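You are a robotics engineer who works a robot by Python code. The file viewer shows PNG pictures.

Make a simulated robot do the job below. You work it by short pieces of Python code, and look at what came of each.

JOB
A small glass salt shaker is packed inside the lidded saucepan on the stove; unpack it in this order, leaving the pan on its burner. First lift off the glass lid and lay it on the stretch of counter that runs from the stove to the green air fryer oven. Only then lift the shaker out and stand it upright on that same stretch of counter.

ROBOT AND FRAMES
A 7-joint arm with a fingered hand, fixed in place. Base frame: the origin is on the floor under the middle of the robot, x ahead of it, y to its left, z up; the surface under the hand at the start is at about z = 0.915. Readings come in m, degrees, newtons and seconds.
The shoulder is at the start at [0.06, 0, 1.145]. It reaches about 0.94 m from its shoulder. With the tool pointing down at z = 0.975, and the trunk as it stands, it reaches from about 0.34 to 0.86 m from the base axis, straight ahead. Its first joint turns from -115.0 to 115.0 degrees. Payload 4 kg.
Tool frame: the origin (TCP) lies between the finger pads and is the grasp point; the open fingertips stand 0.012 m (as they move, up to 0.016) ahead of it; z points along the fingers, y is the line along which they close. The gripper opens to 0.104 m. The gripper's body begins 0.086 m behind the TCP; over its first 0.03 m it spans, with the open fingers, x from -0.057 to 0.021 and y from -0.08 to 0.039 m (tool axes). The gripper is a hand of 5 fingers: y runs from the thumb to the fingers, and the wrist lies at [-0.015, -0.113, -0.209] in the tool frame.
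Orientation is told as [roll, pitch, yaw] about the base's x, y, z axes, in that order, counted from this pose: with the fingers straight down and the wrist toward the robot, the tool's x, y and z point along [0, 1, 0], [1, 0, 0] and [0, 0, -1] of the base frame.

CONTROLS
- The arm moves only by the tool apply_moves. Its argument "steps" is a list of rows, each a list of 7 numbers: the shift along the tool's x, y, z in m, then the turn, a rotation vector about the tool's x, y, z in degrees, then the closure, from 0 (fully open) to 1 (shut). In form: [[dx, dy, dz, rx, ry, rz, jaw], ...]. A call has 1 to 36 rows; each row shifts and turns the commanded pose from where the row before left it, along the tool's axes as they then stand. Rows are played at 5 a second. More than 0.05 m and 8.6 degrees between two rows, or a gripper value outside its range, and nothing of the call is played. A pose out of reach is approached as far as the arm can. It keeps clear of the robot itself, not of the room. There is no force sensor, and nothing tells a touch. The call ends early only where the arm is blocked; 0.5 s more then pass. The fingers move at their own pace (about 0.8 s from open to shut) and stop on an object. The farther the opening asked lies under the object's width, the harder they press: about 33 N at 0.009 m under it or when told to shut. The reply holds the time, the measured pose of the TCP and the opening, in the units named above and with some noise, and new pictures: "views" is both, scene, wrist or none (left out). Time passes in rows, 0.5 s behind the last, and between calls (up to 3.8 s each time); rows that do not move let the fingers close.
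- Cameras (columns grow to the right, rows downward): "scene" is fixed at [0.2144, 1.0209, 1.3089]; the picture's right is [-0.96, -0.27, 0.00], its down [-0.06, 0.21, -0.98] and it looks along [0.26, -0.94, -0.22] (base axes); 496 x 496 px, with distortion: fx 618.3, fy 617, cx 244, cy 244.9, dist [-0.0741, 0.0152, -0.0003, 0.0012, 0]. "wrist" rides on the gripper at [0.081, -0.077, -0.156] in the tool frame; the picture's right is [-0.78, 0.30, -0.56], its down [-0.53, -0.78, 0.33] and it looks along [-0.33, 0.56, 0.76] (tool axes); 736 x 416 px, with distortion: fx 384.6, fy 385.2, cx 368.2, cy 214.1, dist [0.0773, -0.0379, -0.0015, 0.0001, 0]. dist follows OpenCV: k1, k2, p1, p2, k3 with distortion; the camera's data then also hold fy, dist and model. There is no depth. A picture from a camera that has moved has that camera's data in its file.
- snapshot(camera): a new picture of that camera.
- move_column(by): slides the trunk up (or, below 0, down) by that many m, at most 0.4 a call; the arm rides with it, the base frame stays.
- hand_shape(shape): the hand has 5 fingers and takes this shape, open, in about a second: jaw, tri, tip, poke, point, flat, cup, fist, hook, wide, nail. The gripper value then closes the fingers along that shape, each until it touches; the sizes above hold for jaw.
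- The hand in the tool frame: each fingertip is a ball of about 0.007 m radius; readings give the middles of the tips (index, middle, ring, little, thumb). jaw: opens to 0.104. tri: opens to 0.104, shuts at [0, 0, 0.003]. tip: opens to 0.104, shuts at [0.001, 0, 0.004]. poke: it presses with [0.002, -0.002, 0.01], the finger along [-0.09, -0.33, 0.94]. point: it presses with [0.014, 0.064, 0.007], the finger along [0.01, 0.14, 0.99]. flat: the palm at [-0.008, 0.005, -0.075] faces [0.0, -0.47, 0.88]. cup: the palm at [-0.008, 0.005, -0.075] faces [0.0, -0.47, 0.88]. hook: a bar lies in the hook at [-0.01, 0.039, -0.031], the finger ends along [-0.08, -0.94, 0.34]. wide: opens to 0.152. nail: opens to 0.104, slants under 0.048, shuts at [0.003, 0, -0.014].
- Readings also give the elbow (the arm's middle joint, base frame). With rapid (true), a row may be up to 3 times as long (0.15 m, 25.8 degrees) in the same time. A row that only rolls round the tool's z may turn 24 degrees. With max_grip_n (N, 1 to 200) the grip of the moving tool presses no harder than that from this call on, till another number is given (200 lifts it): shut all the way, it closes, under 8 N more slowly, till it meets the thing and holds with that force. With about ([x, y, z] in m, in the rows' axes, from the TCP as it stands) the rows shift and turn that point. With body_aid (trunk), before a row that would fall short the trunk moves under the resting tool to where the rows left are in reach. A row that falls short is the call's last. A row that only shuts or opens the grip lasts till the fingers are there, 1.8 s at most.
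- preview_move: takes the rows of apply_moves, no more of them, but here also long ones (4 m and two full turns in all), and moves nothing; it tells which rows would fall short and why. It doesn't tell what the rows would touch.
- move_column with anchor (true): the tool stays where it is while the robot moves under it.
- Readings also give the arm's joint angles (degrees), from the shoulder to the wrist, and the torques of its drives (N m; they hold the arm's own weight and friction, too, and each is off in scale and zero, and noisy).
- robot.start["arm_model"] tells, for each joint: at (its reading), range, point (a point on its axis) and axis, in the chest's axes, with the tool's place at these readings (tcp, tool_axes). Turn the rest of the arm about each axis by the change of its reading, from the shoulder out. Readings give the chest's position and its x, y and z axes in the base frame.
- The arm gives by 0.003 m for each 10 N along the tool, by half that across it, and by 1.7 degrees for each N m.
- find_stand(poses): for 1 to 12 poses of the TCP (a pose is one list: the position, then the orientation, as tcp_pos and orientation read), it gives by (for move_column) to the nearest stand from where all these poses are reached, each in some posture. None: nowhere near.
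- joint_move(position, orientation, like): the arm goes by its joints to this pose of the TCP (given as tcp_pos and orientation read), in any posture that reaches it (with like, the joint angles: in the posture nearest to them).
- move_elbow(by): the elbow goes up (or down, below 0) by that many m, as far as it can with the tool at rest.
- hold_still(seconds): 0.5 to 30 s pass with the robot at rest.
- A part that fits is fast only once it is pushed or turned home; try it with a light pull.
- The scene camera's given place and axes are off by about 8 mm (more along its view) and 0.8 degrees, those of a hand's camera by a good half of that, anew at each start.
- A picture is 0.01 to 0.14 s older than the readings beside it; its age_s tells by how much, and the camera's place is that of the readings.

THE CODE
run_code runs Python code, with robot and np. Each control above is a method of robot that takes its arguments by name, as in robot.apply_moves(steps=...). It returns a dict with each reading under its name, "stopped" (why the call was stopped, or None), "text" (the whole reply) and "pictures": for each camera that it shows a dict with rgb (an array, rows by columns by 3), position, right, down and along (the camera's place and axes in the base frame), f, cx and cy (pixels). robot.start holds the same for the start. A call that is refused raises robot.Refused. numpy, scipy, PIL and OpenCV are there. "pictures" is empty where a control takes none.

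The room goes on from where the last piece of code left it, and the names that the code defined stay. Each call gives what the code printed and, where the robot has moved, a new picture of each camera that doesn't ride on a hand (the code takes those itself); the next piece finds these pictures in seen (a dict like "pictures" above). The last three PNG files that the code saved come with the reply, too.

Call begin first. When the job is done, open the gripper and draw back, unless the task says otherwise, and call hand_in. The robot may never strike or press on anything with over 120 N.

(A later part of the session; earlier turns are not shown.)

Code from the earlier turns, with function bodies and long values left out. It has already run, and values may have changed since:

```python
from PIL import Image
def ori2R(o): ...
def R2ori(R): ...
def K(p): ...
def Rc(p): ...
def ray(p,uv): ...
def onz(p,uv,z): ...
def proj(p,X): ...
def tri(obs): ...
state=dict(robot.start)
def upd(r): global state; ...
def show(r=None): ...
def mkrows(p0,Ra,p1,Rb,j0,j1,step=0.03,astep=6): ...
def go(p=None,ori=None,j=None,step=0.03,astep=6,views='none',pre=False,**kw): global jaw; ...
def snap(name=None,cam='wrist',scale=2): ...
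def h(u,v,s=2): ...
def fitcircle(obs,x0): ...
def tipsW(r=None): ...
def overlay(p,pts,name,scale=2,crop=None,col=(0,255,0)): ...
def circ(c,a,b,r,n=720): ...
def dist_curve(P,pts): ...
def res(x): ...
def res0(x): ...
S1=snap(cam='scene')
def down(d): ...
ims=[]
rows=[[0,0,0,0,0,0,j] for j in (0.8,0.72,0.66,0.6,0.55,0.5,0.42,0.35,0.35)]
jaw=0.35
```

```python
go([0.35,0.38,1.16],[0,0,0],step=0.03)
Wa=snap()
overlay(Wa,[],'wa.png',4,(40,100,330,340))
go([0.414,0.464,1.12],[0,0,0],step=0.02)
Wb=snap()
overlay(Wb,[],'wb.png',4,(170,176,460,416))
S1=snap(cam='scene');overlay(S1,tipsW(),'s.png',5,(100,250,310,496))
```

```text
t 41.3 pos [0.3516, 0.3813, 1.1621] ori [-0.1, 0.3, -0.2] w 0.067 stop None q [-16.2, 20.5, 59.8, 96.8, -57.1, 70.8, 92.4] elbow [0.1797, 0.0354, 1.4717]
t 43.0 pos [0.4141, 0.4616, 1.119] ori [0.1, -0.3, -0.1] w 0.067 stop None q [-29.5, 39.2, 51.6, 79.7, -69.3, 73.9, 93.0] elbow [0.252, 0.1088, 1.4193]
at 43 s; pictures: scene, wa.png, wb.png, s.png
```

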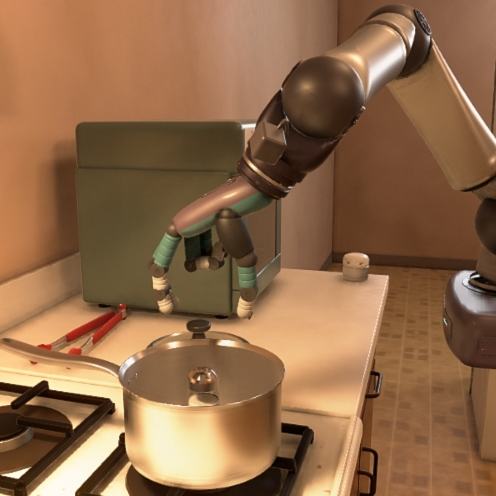

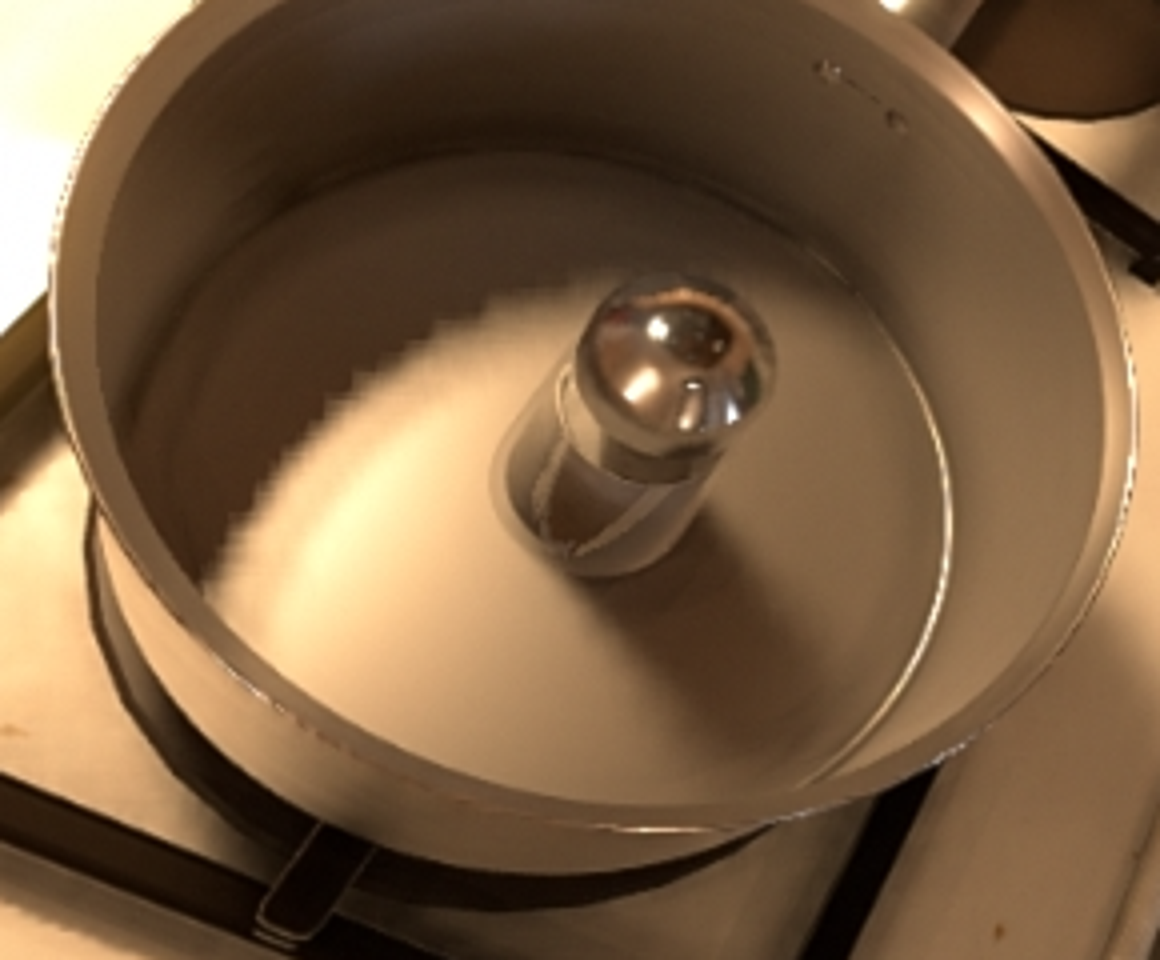

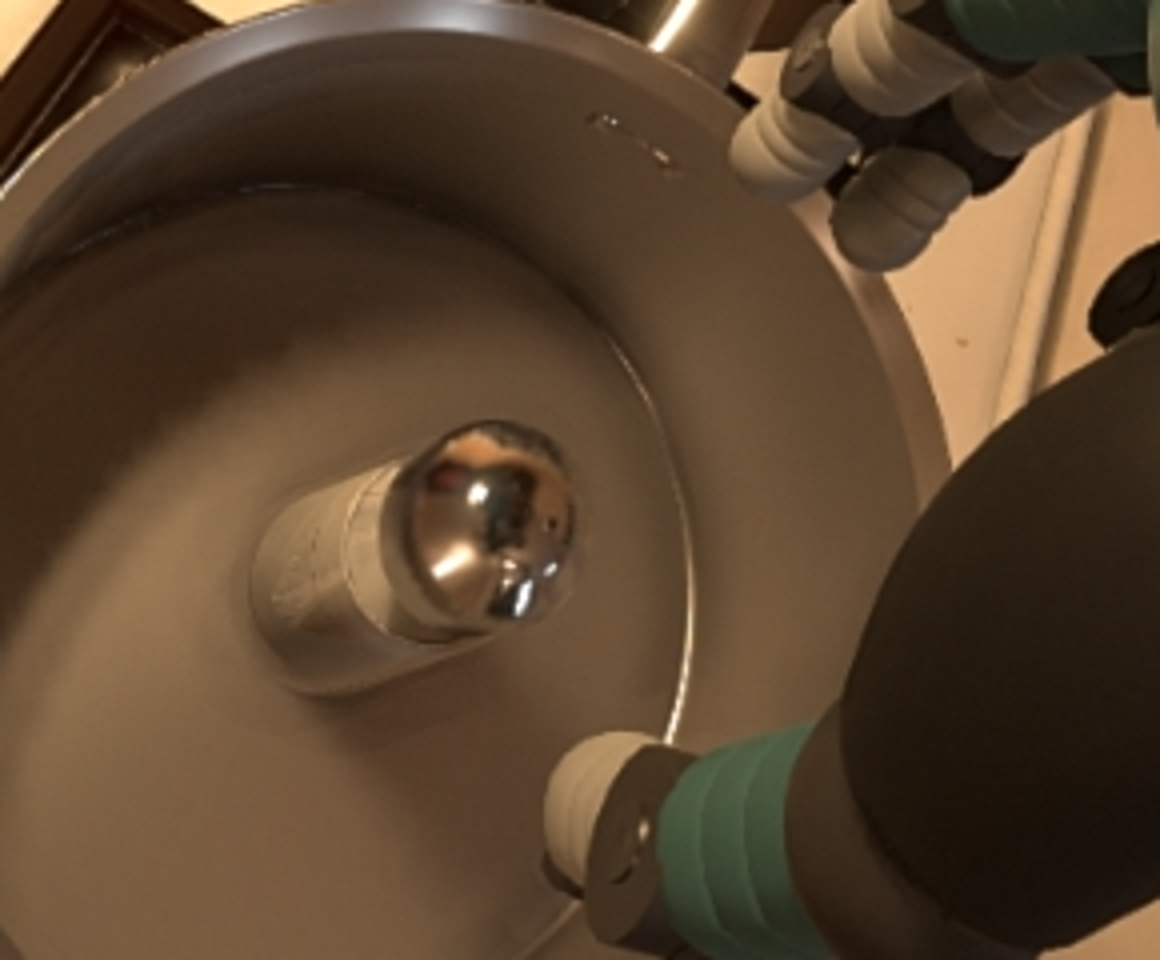

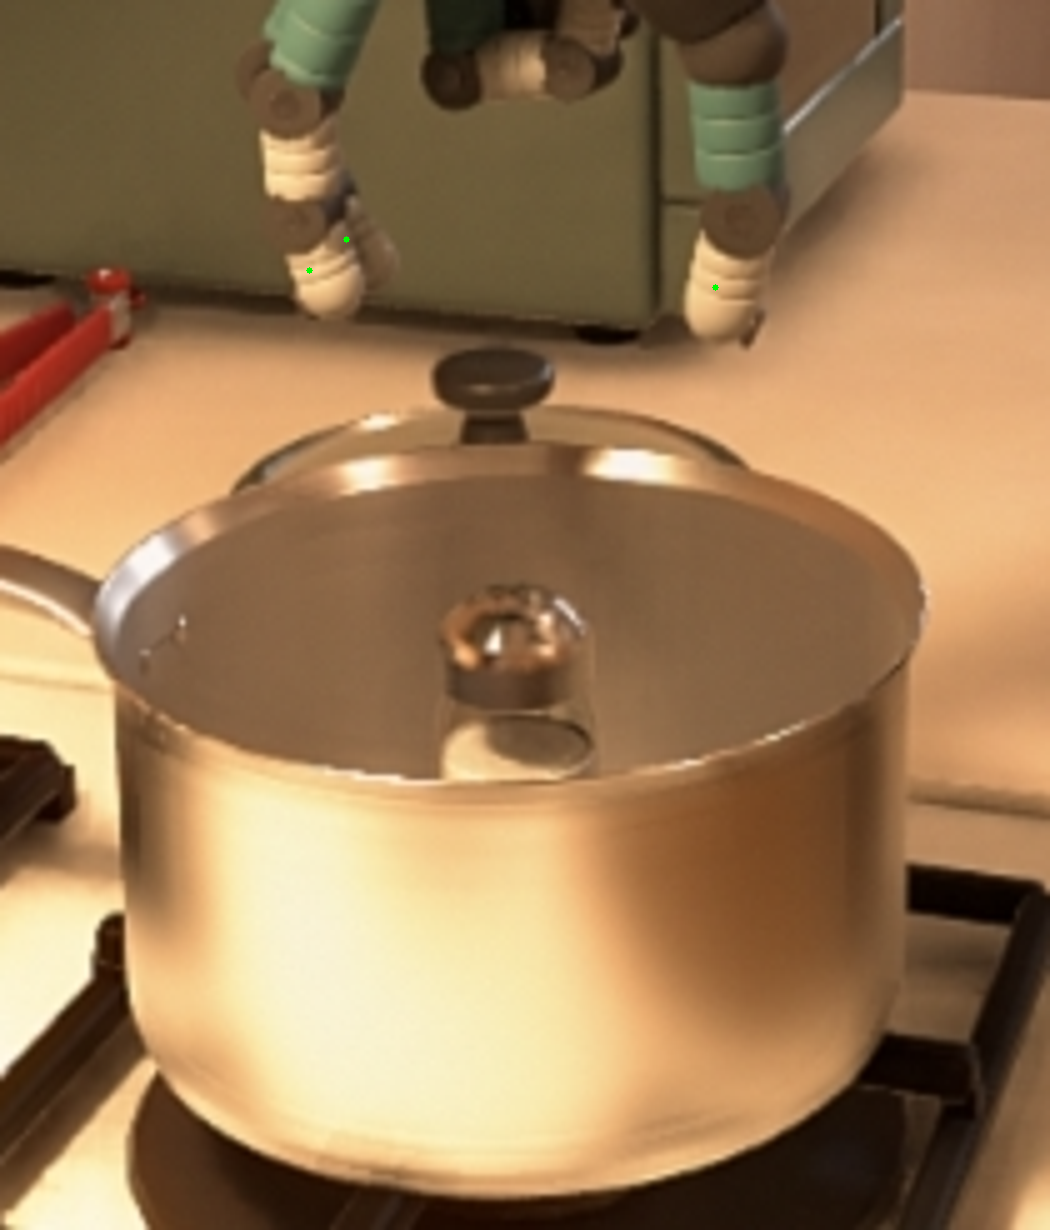

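```python
def hc(u,v,x0,y0,s): return (x0+(u+.5)/s-.5,y0+(v+.5)/s-.5)
A=lambda u,v:hc(u,v,40,100,4);B=lambda u,v:hc(u,v,170,176,4)
print('cap',tri([(Wa,A(677,362)),(Wb,B(490,524))]))
print('base',tri([(Wa,A(590,482)),(Wb,B(335,598))]))
for z in (0.95,0.96,0.97): print(onz(Wa,A(590,482),z),onz(Wb,B(335,598),z))
print(fitcircle([(Wa,[A(*a) for a in [(52,300),(1138,430),(650,832),(220,670),(1050,150),(1050,670),(150,50)]]),(Wb,[B(*a) for a in [(430,-3),(5,185),(190,42),(750,115),(950,465),(890,285)]])],[.41,.465,1.05,.085]))
print(fitcircle([(Wa,[A(*a) for a in [(490,470),(520,545),(595,578),(650,565)]]),(Wb,[B(*a) for a in [(249,590),(270,660),(330,698),(268,520)]])],[.41,.465,.96,.018]))
c=[[0.413,0.465,z] for z in (1.05,1.04,1.03,1.02,1.01,1.0)]
print((proj(S1,c)-[100,250]+.5)*5-.5+[0,27])
```

```text
cap (array([0.4149, 0.4668, 1.0379]), [0.0014, 0.0014])
base (array([0.4103, 0.4683, 0.9755]), [0.0008, 0.0008])
[0.4195 0.469  0.95  ] [0.4173 0.4614 0.95  ]
[0.4156 0.4689 0.96  ] [0.4148 0.4639 0.96  ]
[0.4117 0.4687 0.97  ] [0.4124 0.4665 0.97  ]
(array([0.4138, 0.4665, 1.0541, 0.0878]), np.float64(0.0012233602676349903))
(array([0.4137, 0.4653, 0.971 , 0.0205]), np.float64(0.0026538665724250184))
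[[521.1042 606.6272]
 [521.9096 651.6113]
 [522.7166 696.2247]
 [523.5247 740.468 ]
 [524.334  784.3419]
 [525.1441 827.8473]]
at 43 s; pictures: none, as the robot has not moved
```

```python
go([0.416,0.4635,1.06],[0,0,0],j=0.42,step=0.012)
Wa=snap();overlay(Wa,tipsW(),'wa.png',4,(200,176,490,416))
go([0.416,0.4635,1.018],[0,0,0],step=0.008)
print(state['fingertips'],state['joint torques'])
Wb=snap();overlay(Wb,tipsW(),'wb.png',4,(200,176,490,416))
S1=snap(cam='scene');overlay(S1,tipsW(),'s.png',5,(100,250,310,496))
```

```text
t 45.0 pos [0.4164, 0.4662, 1.0615] ori [0.1, -0.1, 0.4] w 0.0598 stop None q [-30.6, 43.7, 49.0, 83.1, -74.0, 69.3, 98.7] elbow [0.27, 0.1226, 1.3967]
t 46.7 pos [0.4145, 0.4623, 1.0167] ori [0.2, -0.2, -0.2] w 0.0598 stop None q [-31.4, 46.9, 47.1, 86.0, -77.6, 66.9, 104.3] elbow [0.2786, 0.1325, 1.3854]
[[0.0082, 0.0372, 0.0042], [-0.0087, 0.0377, 0.0044], [-0.0254, -0.0066, -0.0556], [-0.0362, -0.0082, -0.0604], [-0.0006, -0.0379, 0.0031]] [0.84, -18.28, 4.0, -5.25, -0.9, 0.26, 0.03]
at 47 s; pictures: scene, wa.png, wb.png, s.png
```

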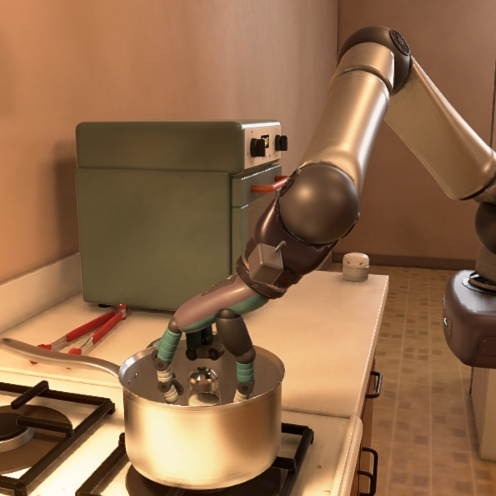

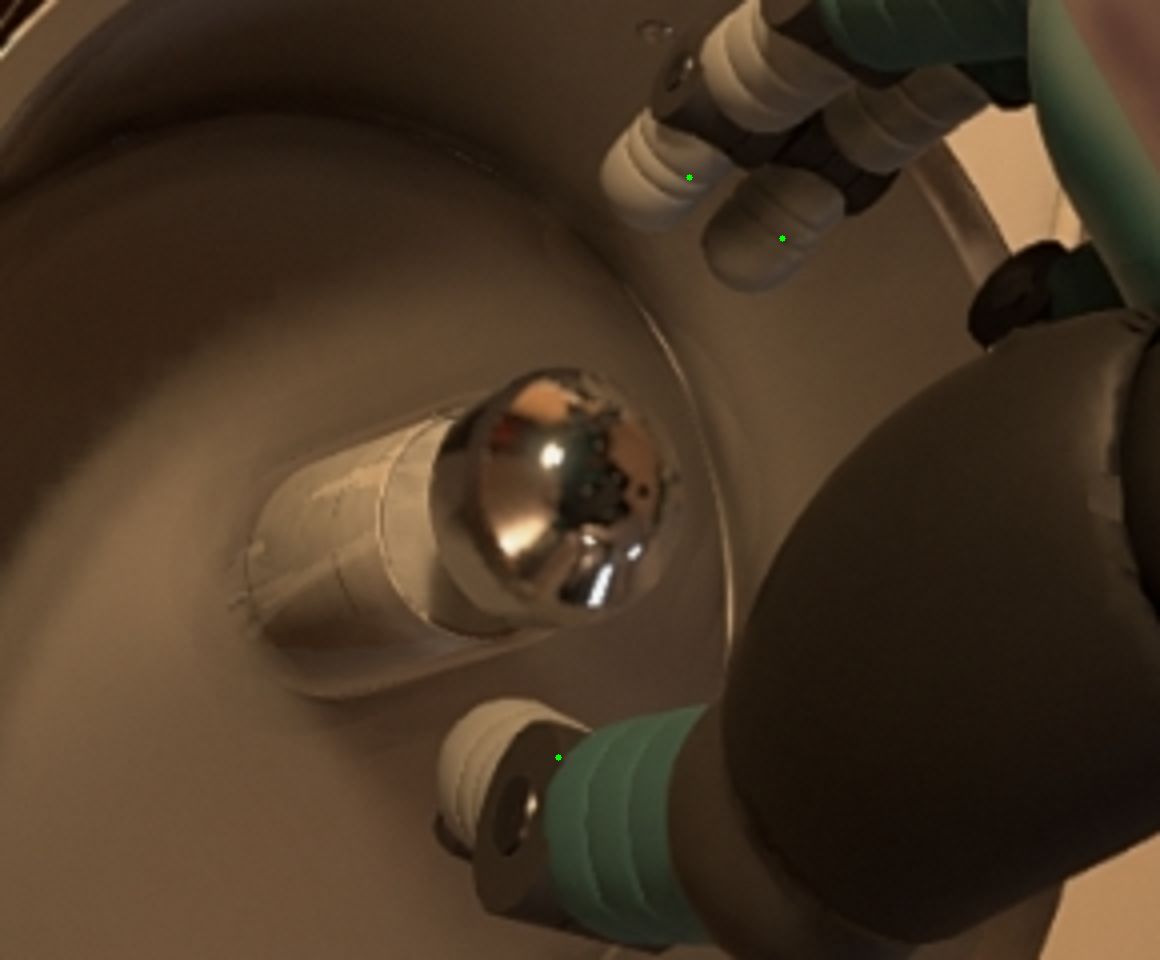

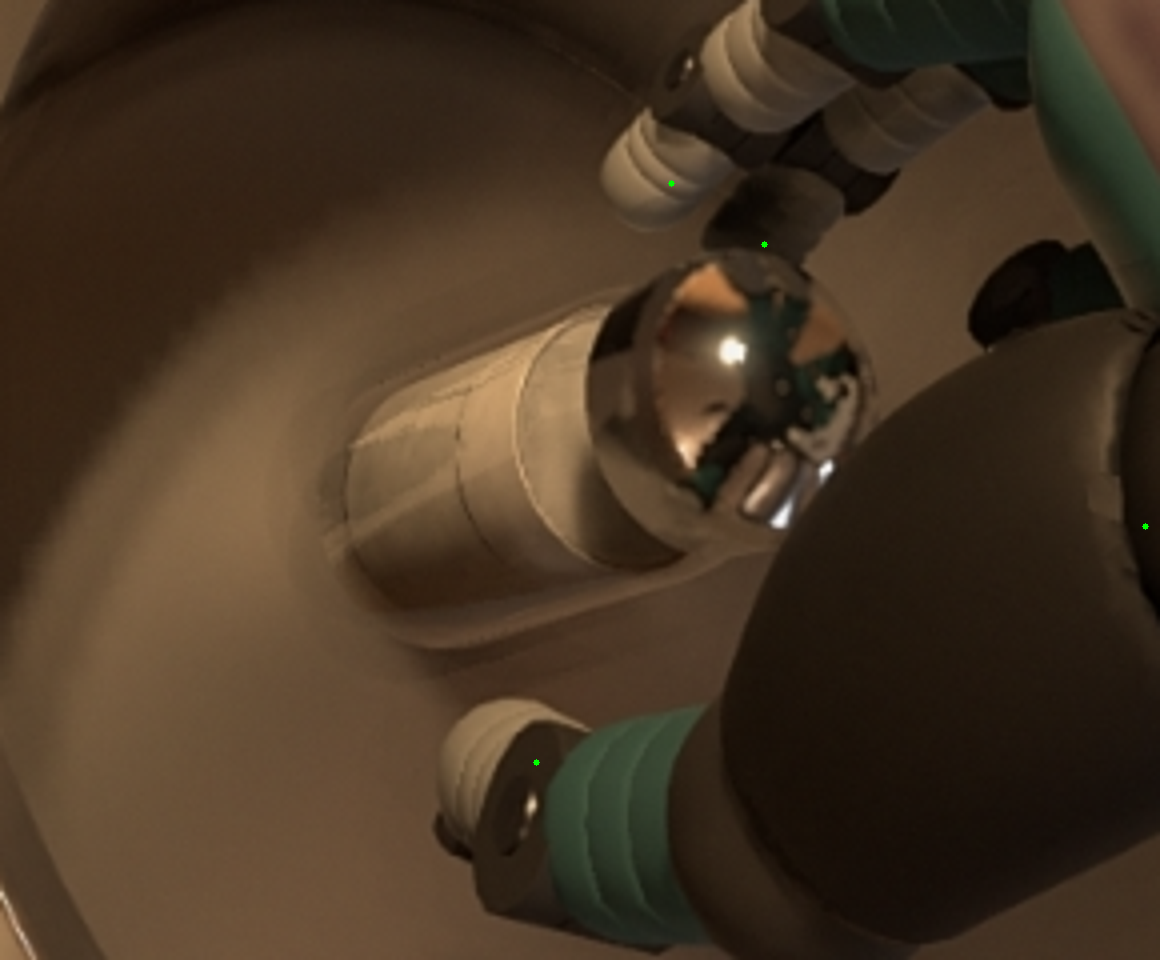

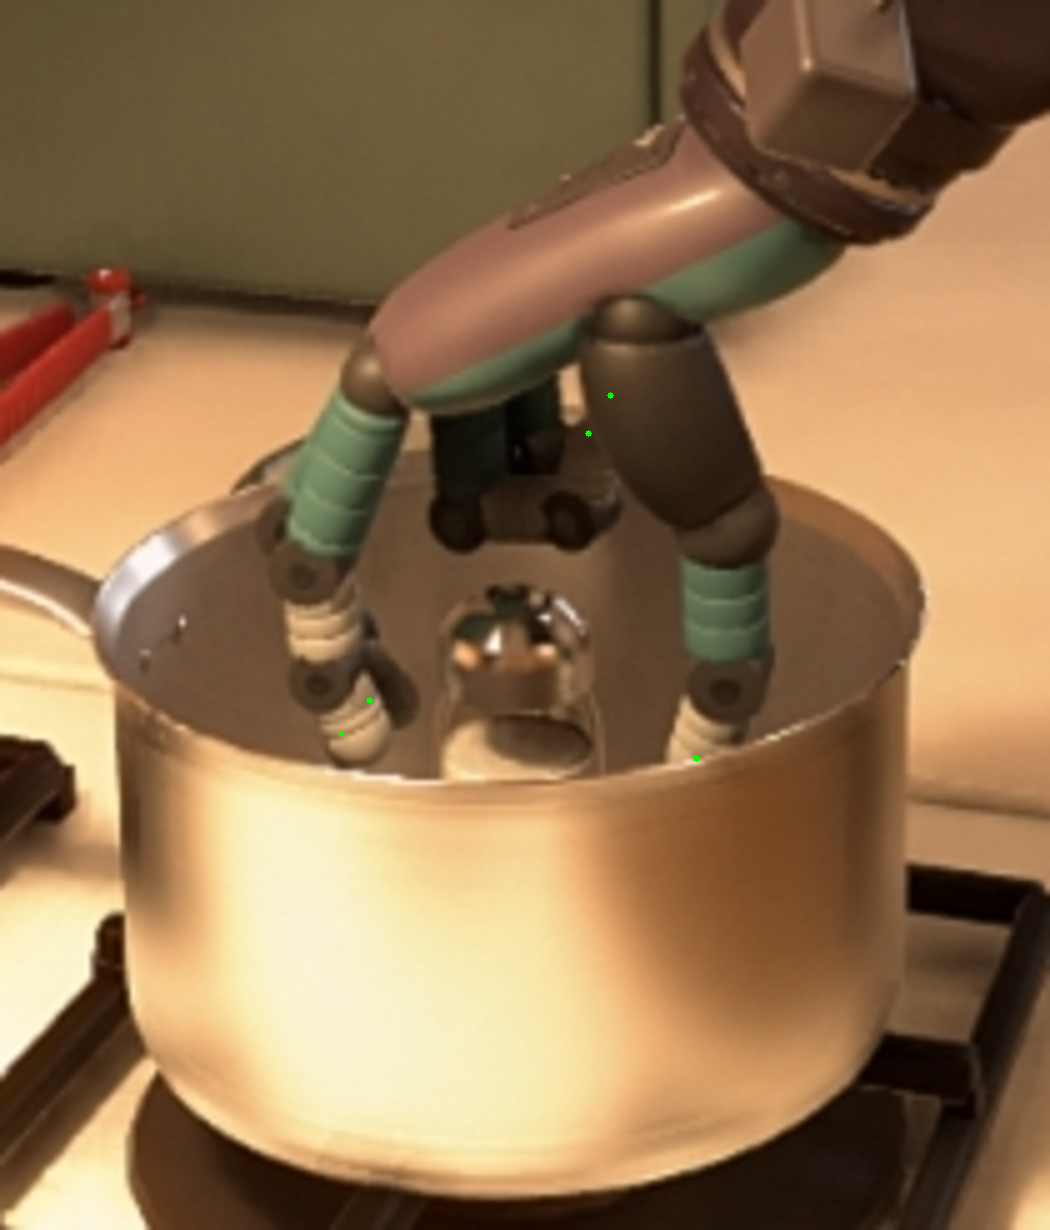

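```python
go([0.417,0.4625,1.0105],[0,0,0],step=0.004)
go(j=0.55)
r=upd(robot.apply_moves(steps=[[0,0,0,0,0,0,0.6],[0,0,0,0,0,0,0.64],[0,0,0,0,0,0,0.68],[0,0,0,0,0,0,1.0],[0,0,0,0,0,0,1.0]],max_grip_n=12));jaw=1.0;show()
print(state['fingertips'],state['joint torques'])
zg=state['tcp_pos'][2]
Wb=snap();overlay(Wb,tipsW(),'wb.png',4,(200,176,490,416))
S1=snap(cam='scene');overlay(S1,tipsW(),'s.png',5,(100,250,310,496))
```

```text
t 47.4 pos [0.4173, 0.4629, 1.0119] ori [-0.1, 0.4, -0.2] w 0.0598 stop None q [-31.3, 47.7, 46.9, 85.5, -77.6, 66.6, 103.9] elbow [0.2804, 0.1326, 1.384]
t 48.6 pos [0.4173, 0.4628, 1.0117] ori [-0.1, 0.4, -0.2] w 0.0453 stop None q [-31.3, 47.7, 46.8, 85.5, -77.6, 66.5, 103.9] elbow [0.2804, 0.1326, 1.384]
t 50.2 pos [0.4174, 0.4628, 1.0116] ori [-0.1, 0.3, -0.2] w 0.0336 stop None q [-31.4, 47.7, 46.8, 85.5, -77.7, 66.5, 104.0] elbow [0.2804, 0.1326, 1.384]
[[0.0089, 0.0232, 0.0032], [-0.0086, 0.0253, 0.0041], [-0.0245, -0.007, -0.0637], [-0.0356, -0.0073, -0.0688], [0.0018, -0.0205, 0.0021]] [0.2, -19.09, 3.83, -5.31, -0.7, 0.21, -0.05]
at 50 s; pictures: scene, wb.png, s.png
```

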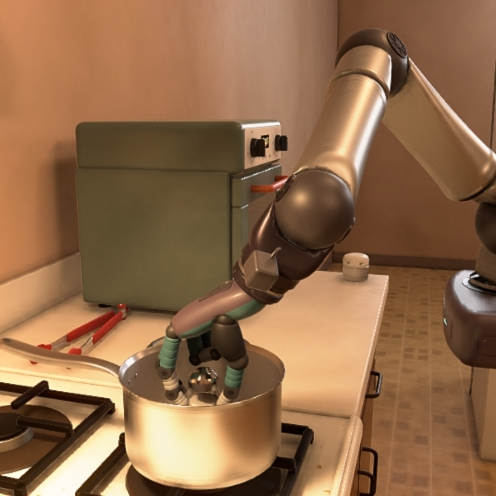

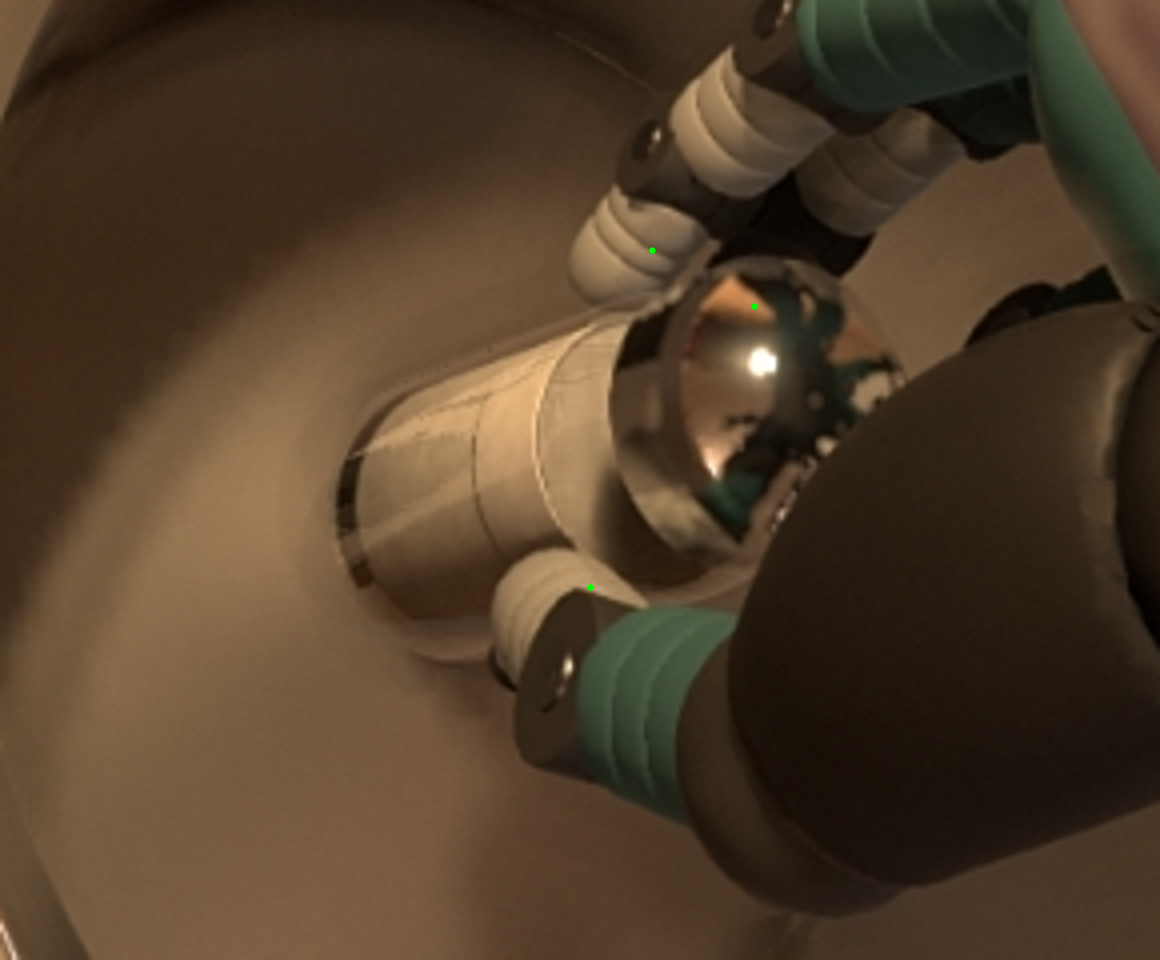

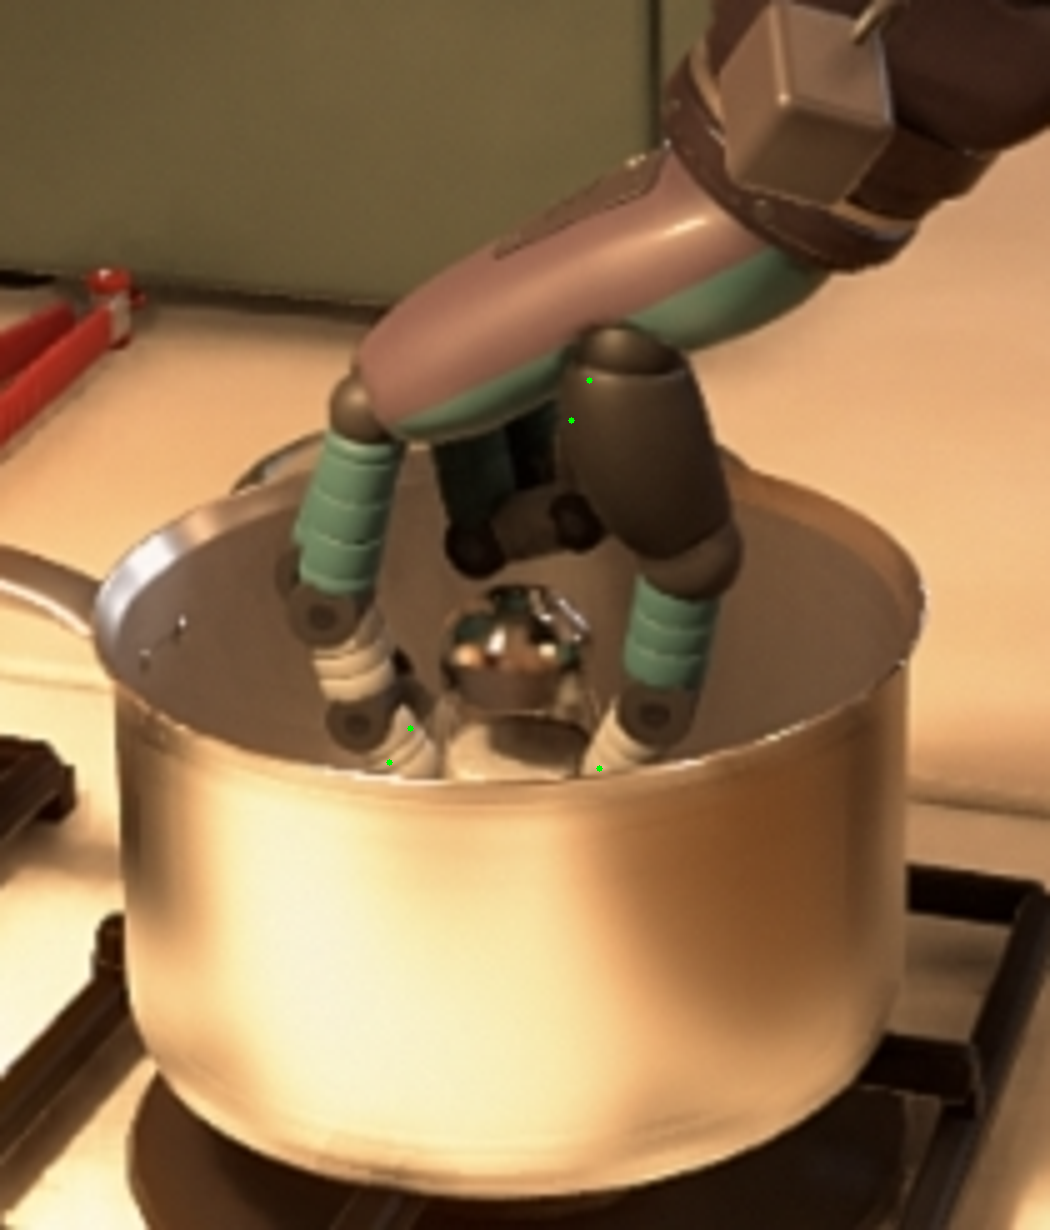

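```python
go([0.4174,0.4628,1.026],[0,0.3,0],step=0.004)
Wa=snap();overlay(Wa,[],'wa.png',4,(200,176,490,416))
if state['grip_width']>0.029:
    go([0.4174,0.4628,1.15],[0,0.3,0],step=0.012)
print(state['fingertips'],state['joint torques'])
Wb=snap();overlay(Wb,[],'wb.png',4,(200,176,490,416))
S1=snap(cam='scene');overlay(S1,tipsW(),'s.png',6,(110,200,300,400))
```

```text
t 51.6 pos [0.4174, 0.4624, 1.0253] ori [-0.2, 0.7, 0.2] w 0.0331 stop None q [-31.0, 46.5, 47.5, 84.8, -76.2, 67.2, 101.9] elbow [0.2774, 0.1325, 1.3858]
t 54.4 pos [0.4177, 0.4644, 1.1488] ori [-0.1, 0.1, -0.1] w 0.0309 stop None q [-29.8, 37.8, 52.2, 75.9, -67.2, 76.6, 88.9] elbow [0.2479, 0.1034, 1.422]
[[0.0081, 0.0219, 0.0033], [-0.0085, 0.0234, 0.0045], [-0.0252, -0.0044, -0.0659], [-0.0366, -0.0055, -0.0711], [0.0008, -0.0217, 0.0025]] [0.36, -17.51, 3.48, -6.56, -0.92, 0.03, -0.01]
at 54 s; pictures: scene, wa.png, wb.png, s.png
```

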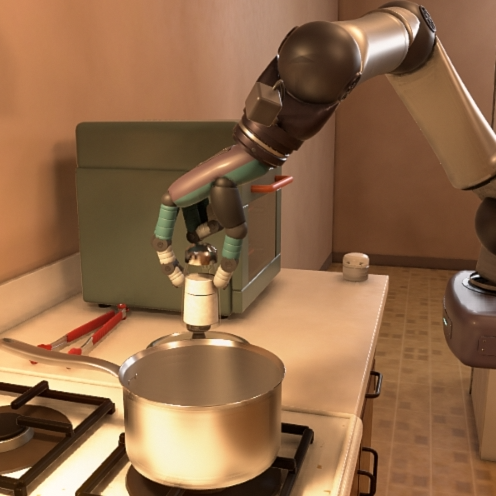

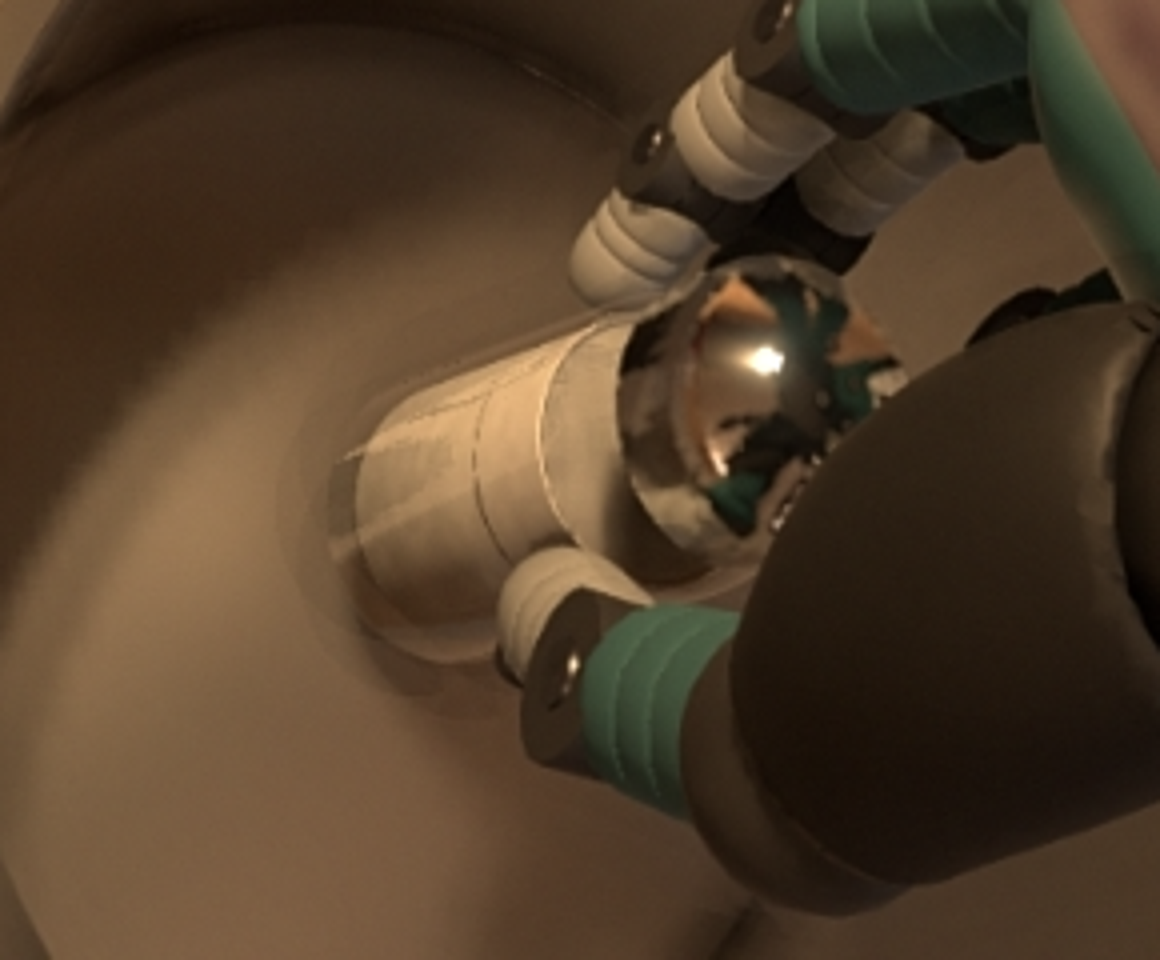

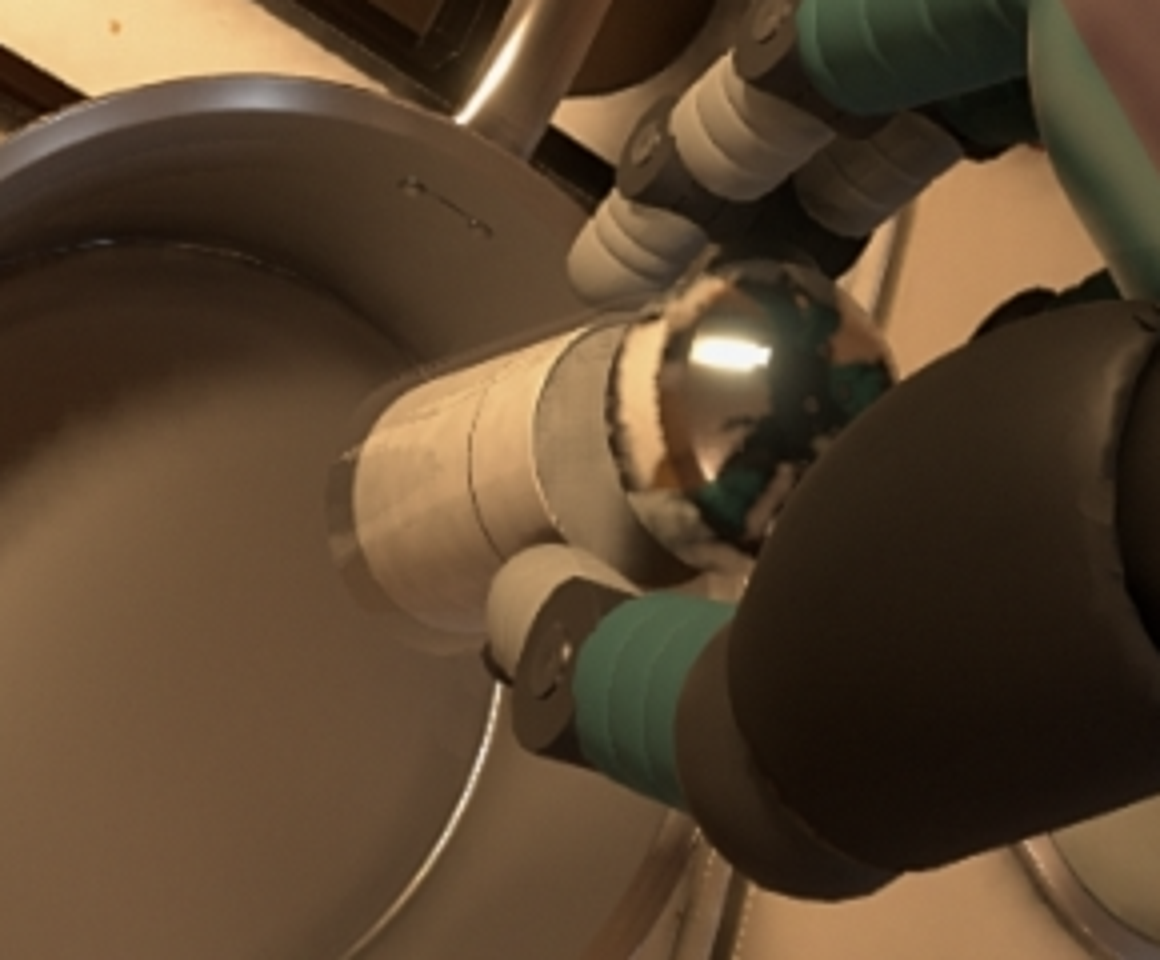

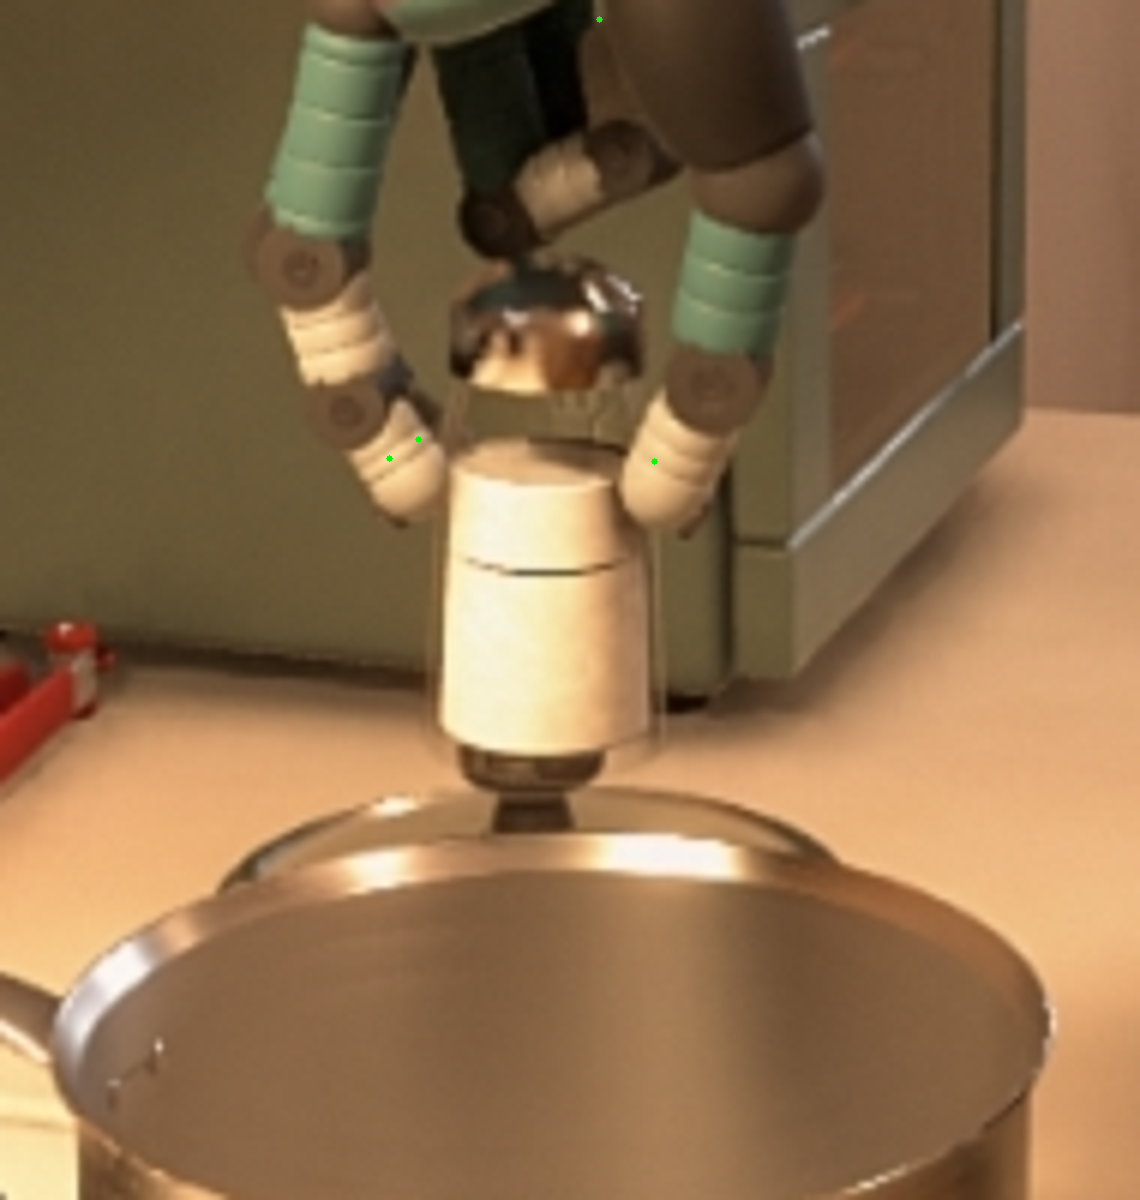

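```python
go([0.375,0.135,1.15],[0,0,0],step=0.018)
Wa=snap('wa.png')
go([0.375,0.135,0.995],[0,0,0],step=0.015,pre=True)
```

```text
t 58.8 pos [0.3736, 0.135, 1.1492] ori [0.2, -0.1, 0.0] w 0.0309 stop None q [-1.1, -17.8, 24.1, 126.6, -14.0, 36.7, 35.2] elbow [-0.0476, -0.0027, 1.478]
every row is in reach
fingertips at the last pose, as now bent (base frame): [[0.398, 0.143, 0.992], [0.401, 0.126, 0.991], [0.372, 0.11, 1.061], [0.371, 0.098, 1.066], [0.355, 0.135, 0.992]]
at 59 s; pictures: scene, wa.png
```

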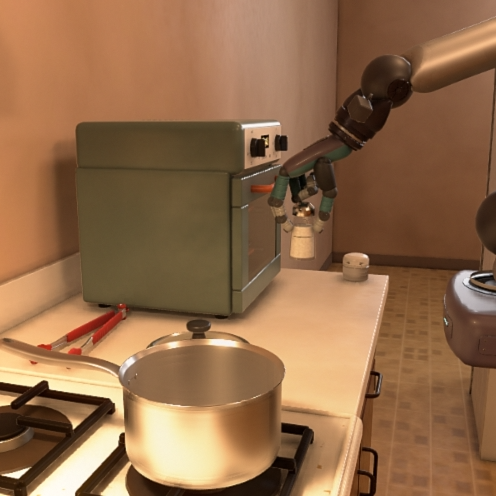

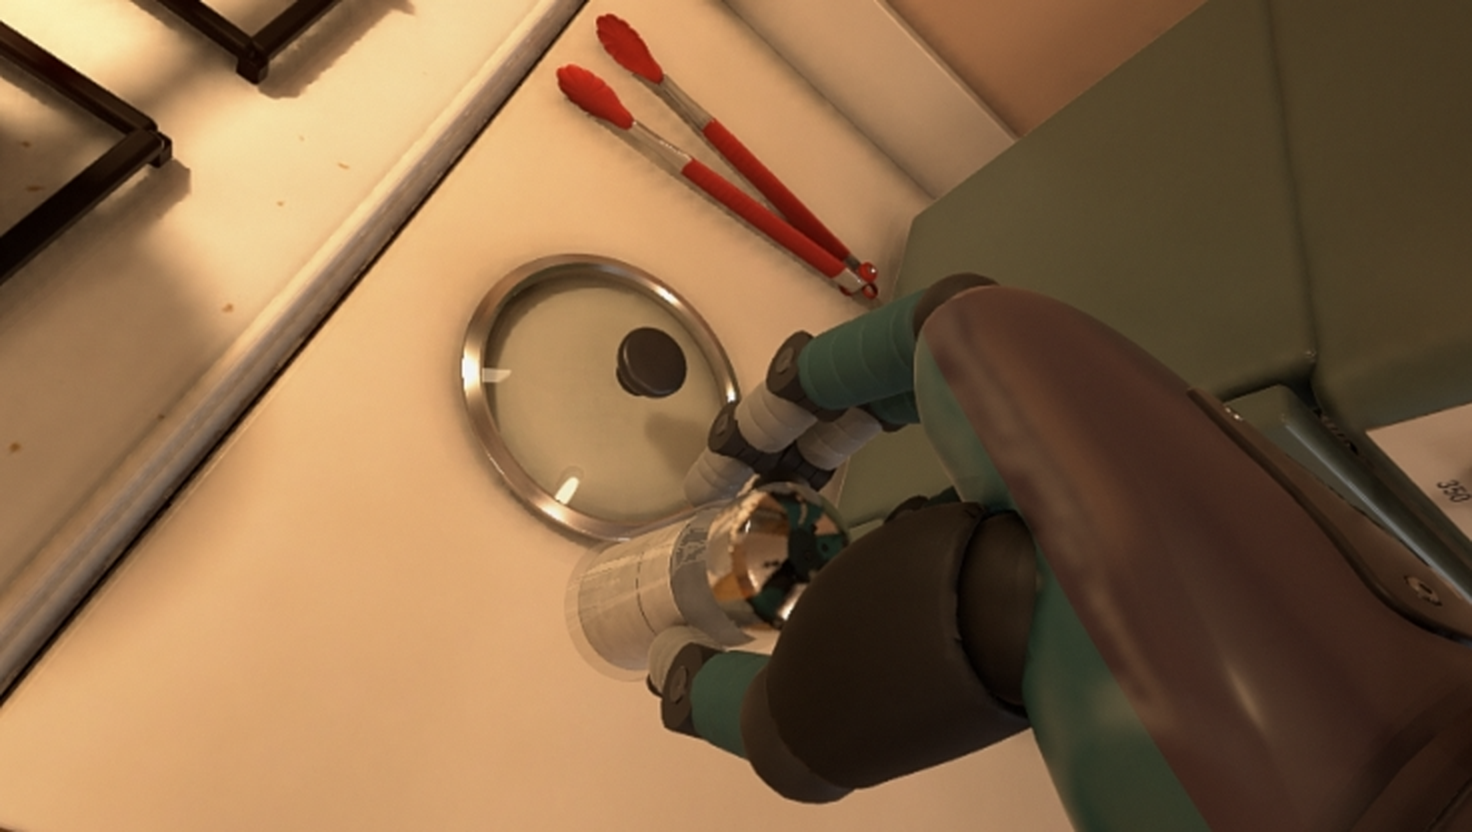

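```python
go([0.375,0.135,1.0],[0,0,0],step=0.014)
go([0.375,0.135,0.980],[0,0,0],step=0.005)
print(state['fingertips'],state['joint torques'])
Wb=snap();overlay(Wb,[],'wb.png',4,(200,176,490,416))
S1=snap(cam='scene');overlay(S1,tipsW(),'s.png',8,(240,270,370,400))
```

```text
t 62.6 pos [0.3774, 0.1343, 0.9993] ori [0.2, -0.1, 0.0] w 0.031 stop None q [14.8, 7.2, 46.9, 139.3, -85.6, 22.9, 108.5] elbow [0.1013, -0.0126, 1.4923]
t 63.8 pos [0.3752, 0.1359, 0.9805] ori [0.2, -0.1, 0.0] w 0.031 stop None q [12.7, 12.4, 46.1, 140.5, -97.5, 26.6, 120.3] elbow [0.1346, -0.019, 1.4853]
[[0.0081, 0.0219, 0.0033], [-0.0105, 0.0241, 0.0036], [-0.0252, -0.0044, -0.0659], [-0.0366, -0.0055, -0.0711], [0.0002, -0.021, 0.0026]] [0.05, -6.78, 0.34, -4.33, -0.46, 0.54, 0.01]
at 64 s; pictures: scene, wb.png, s.png
```

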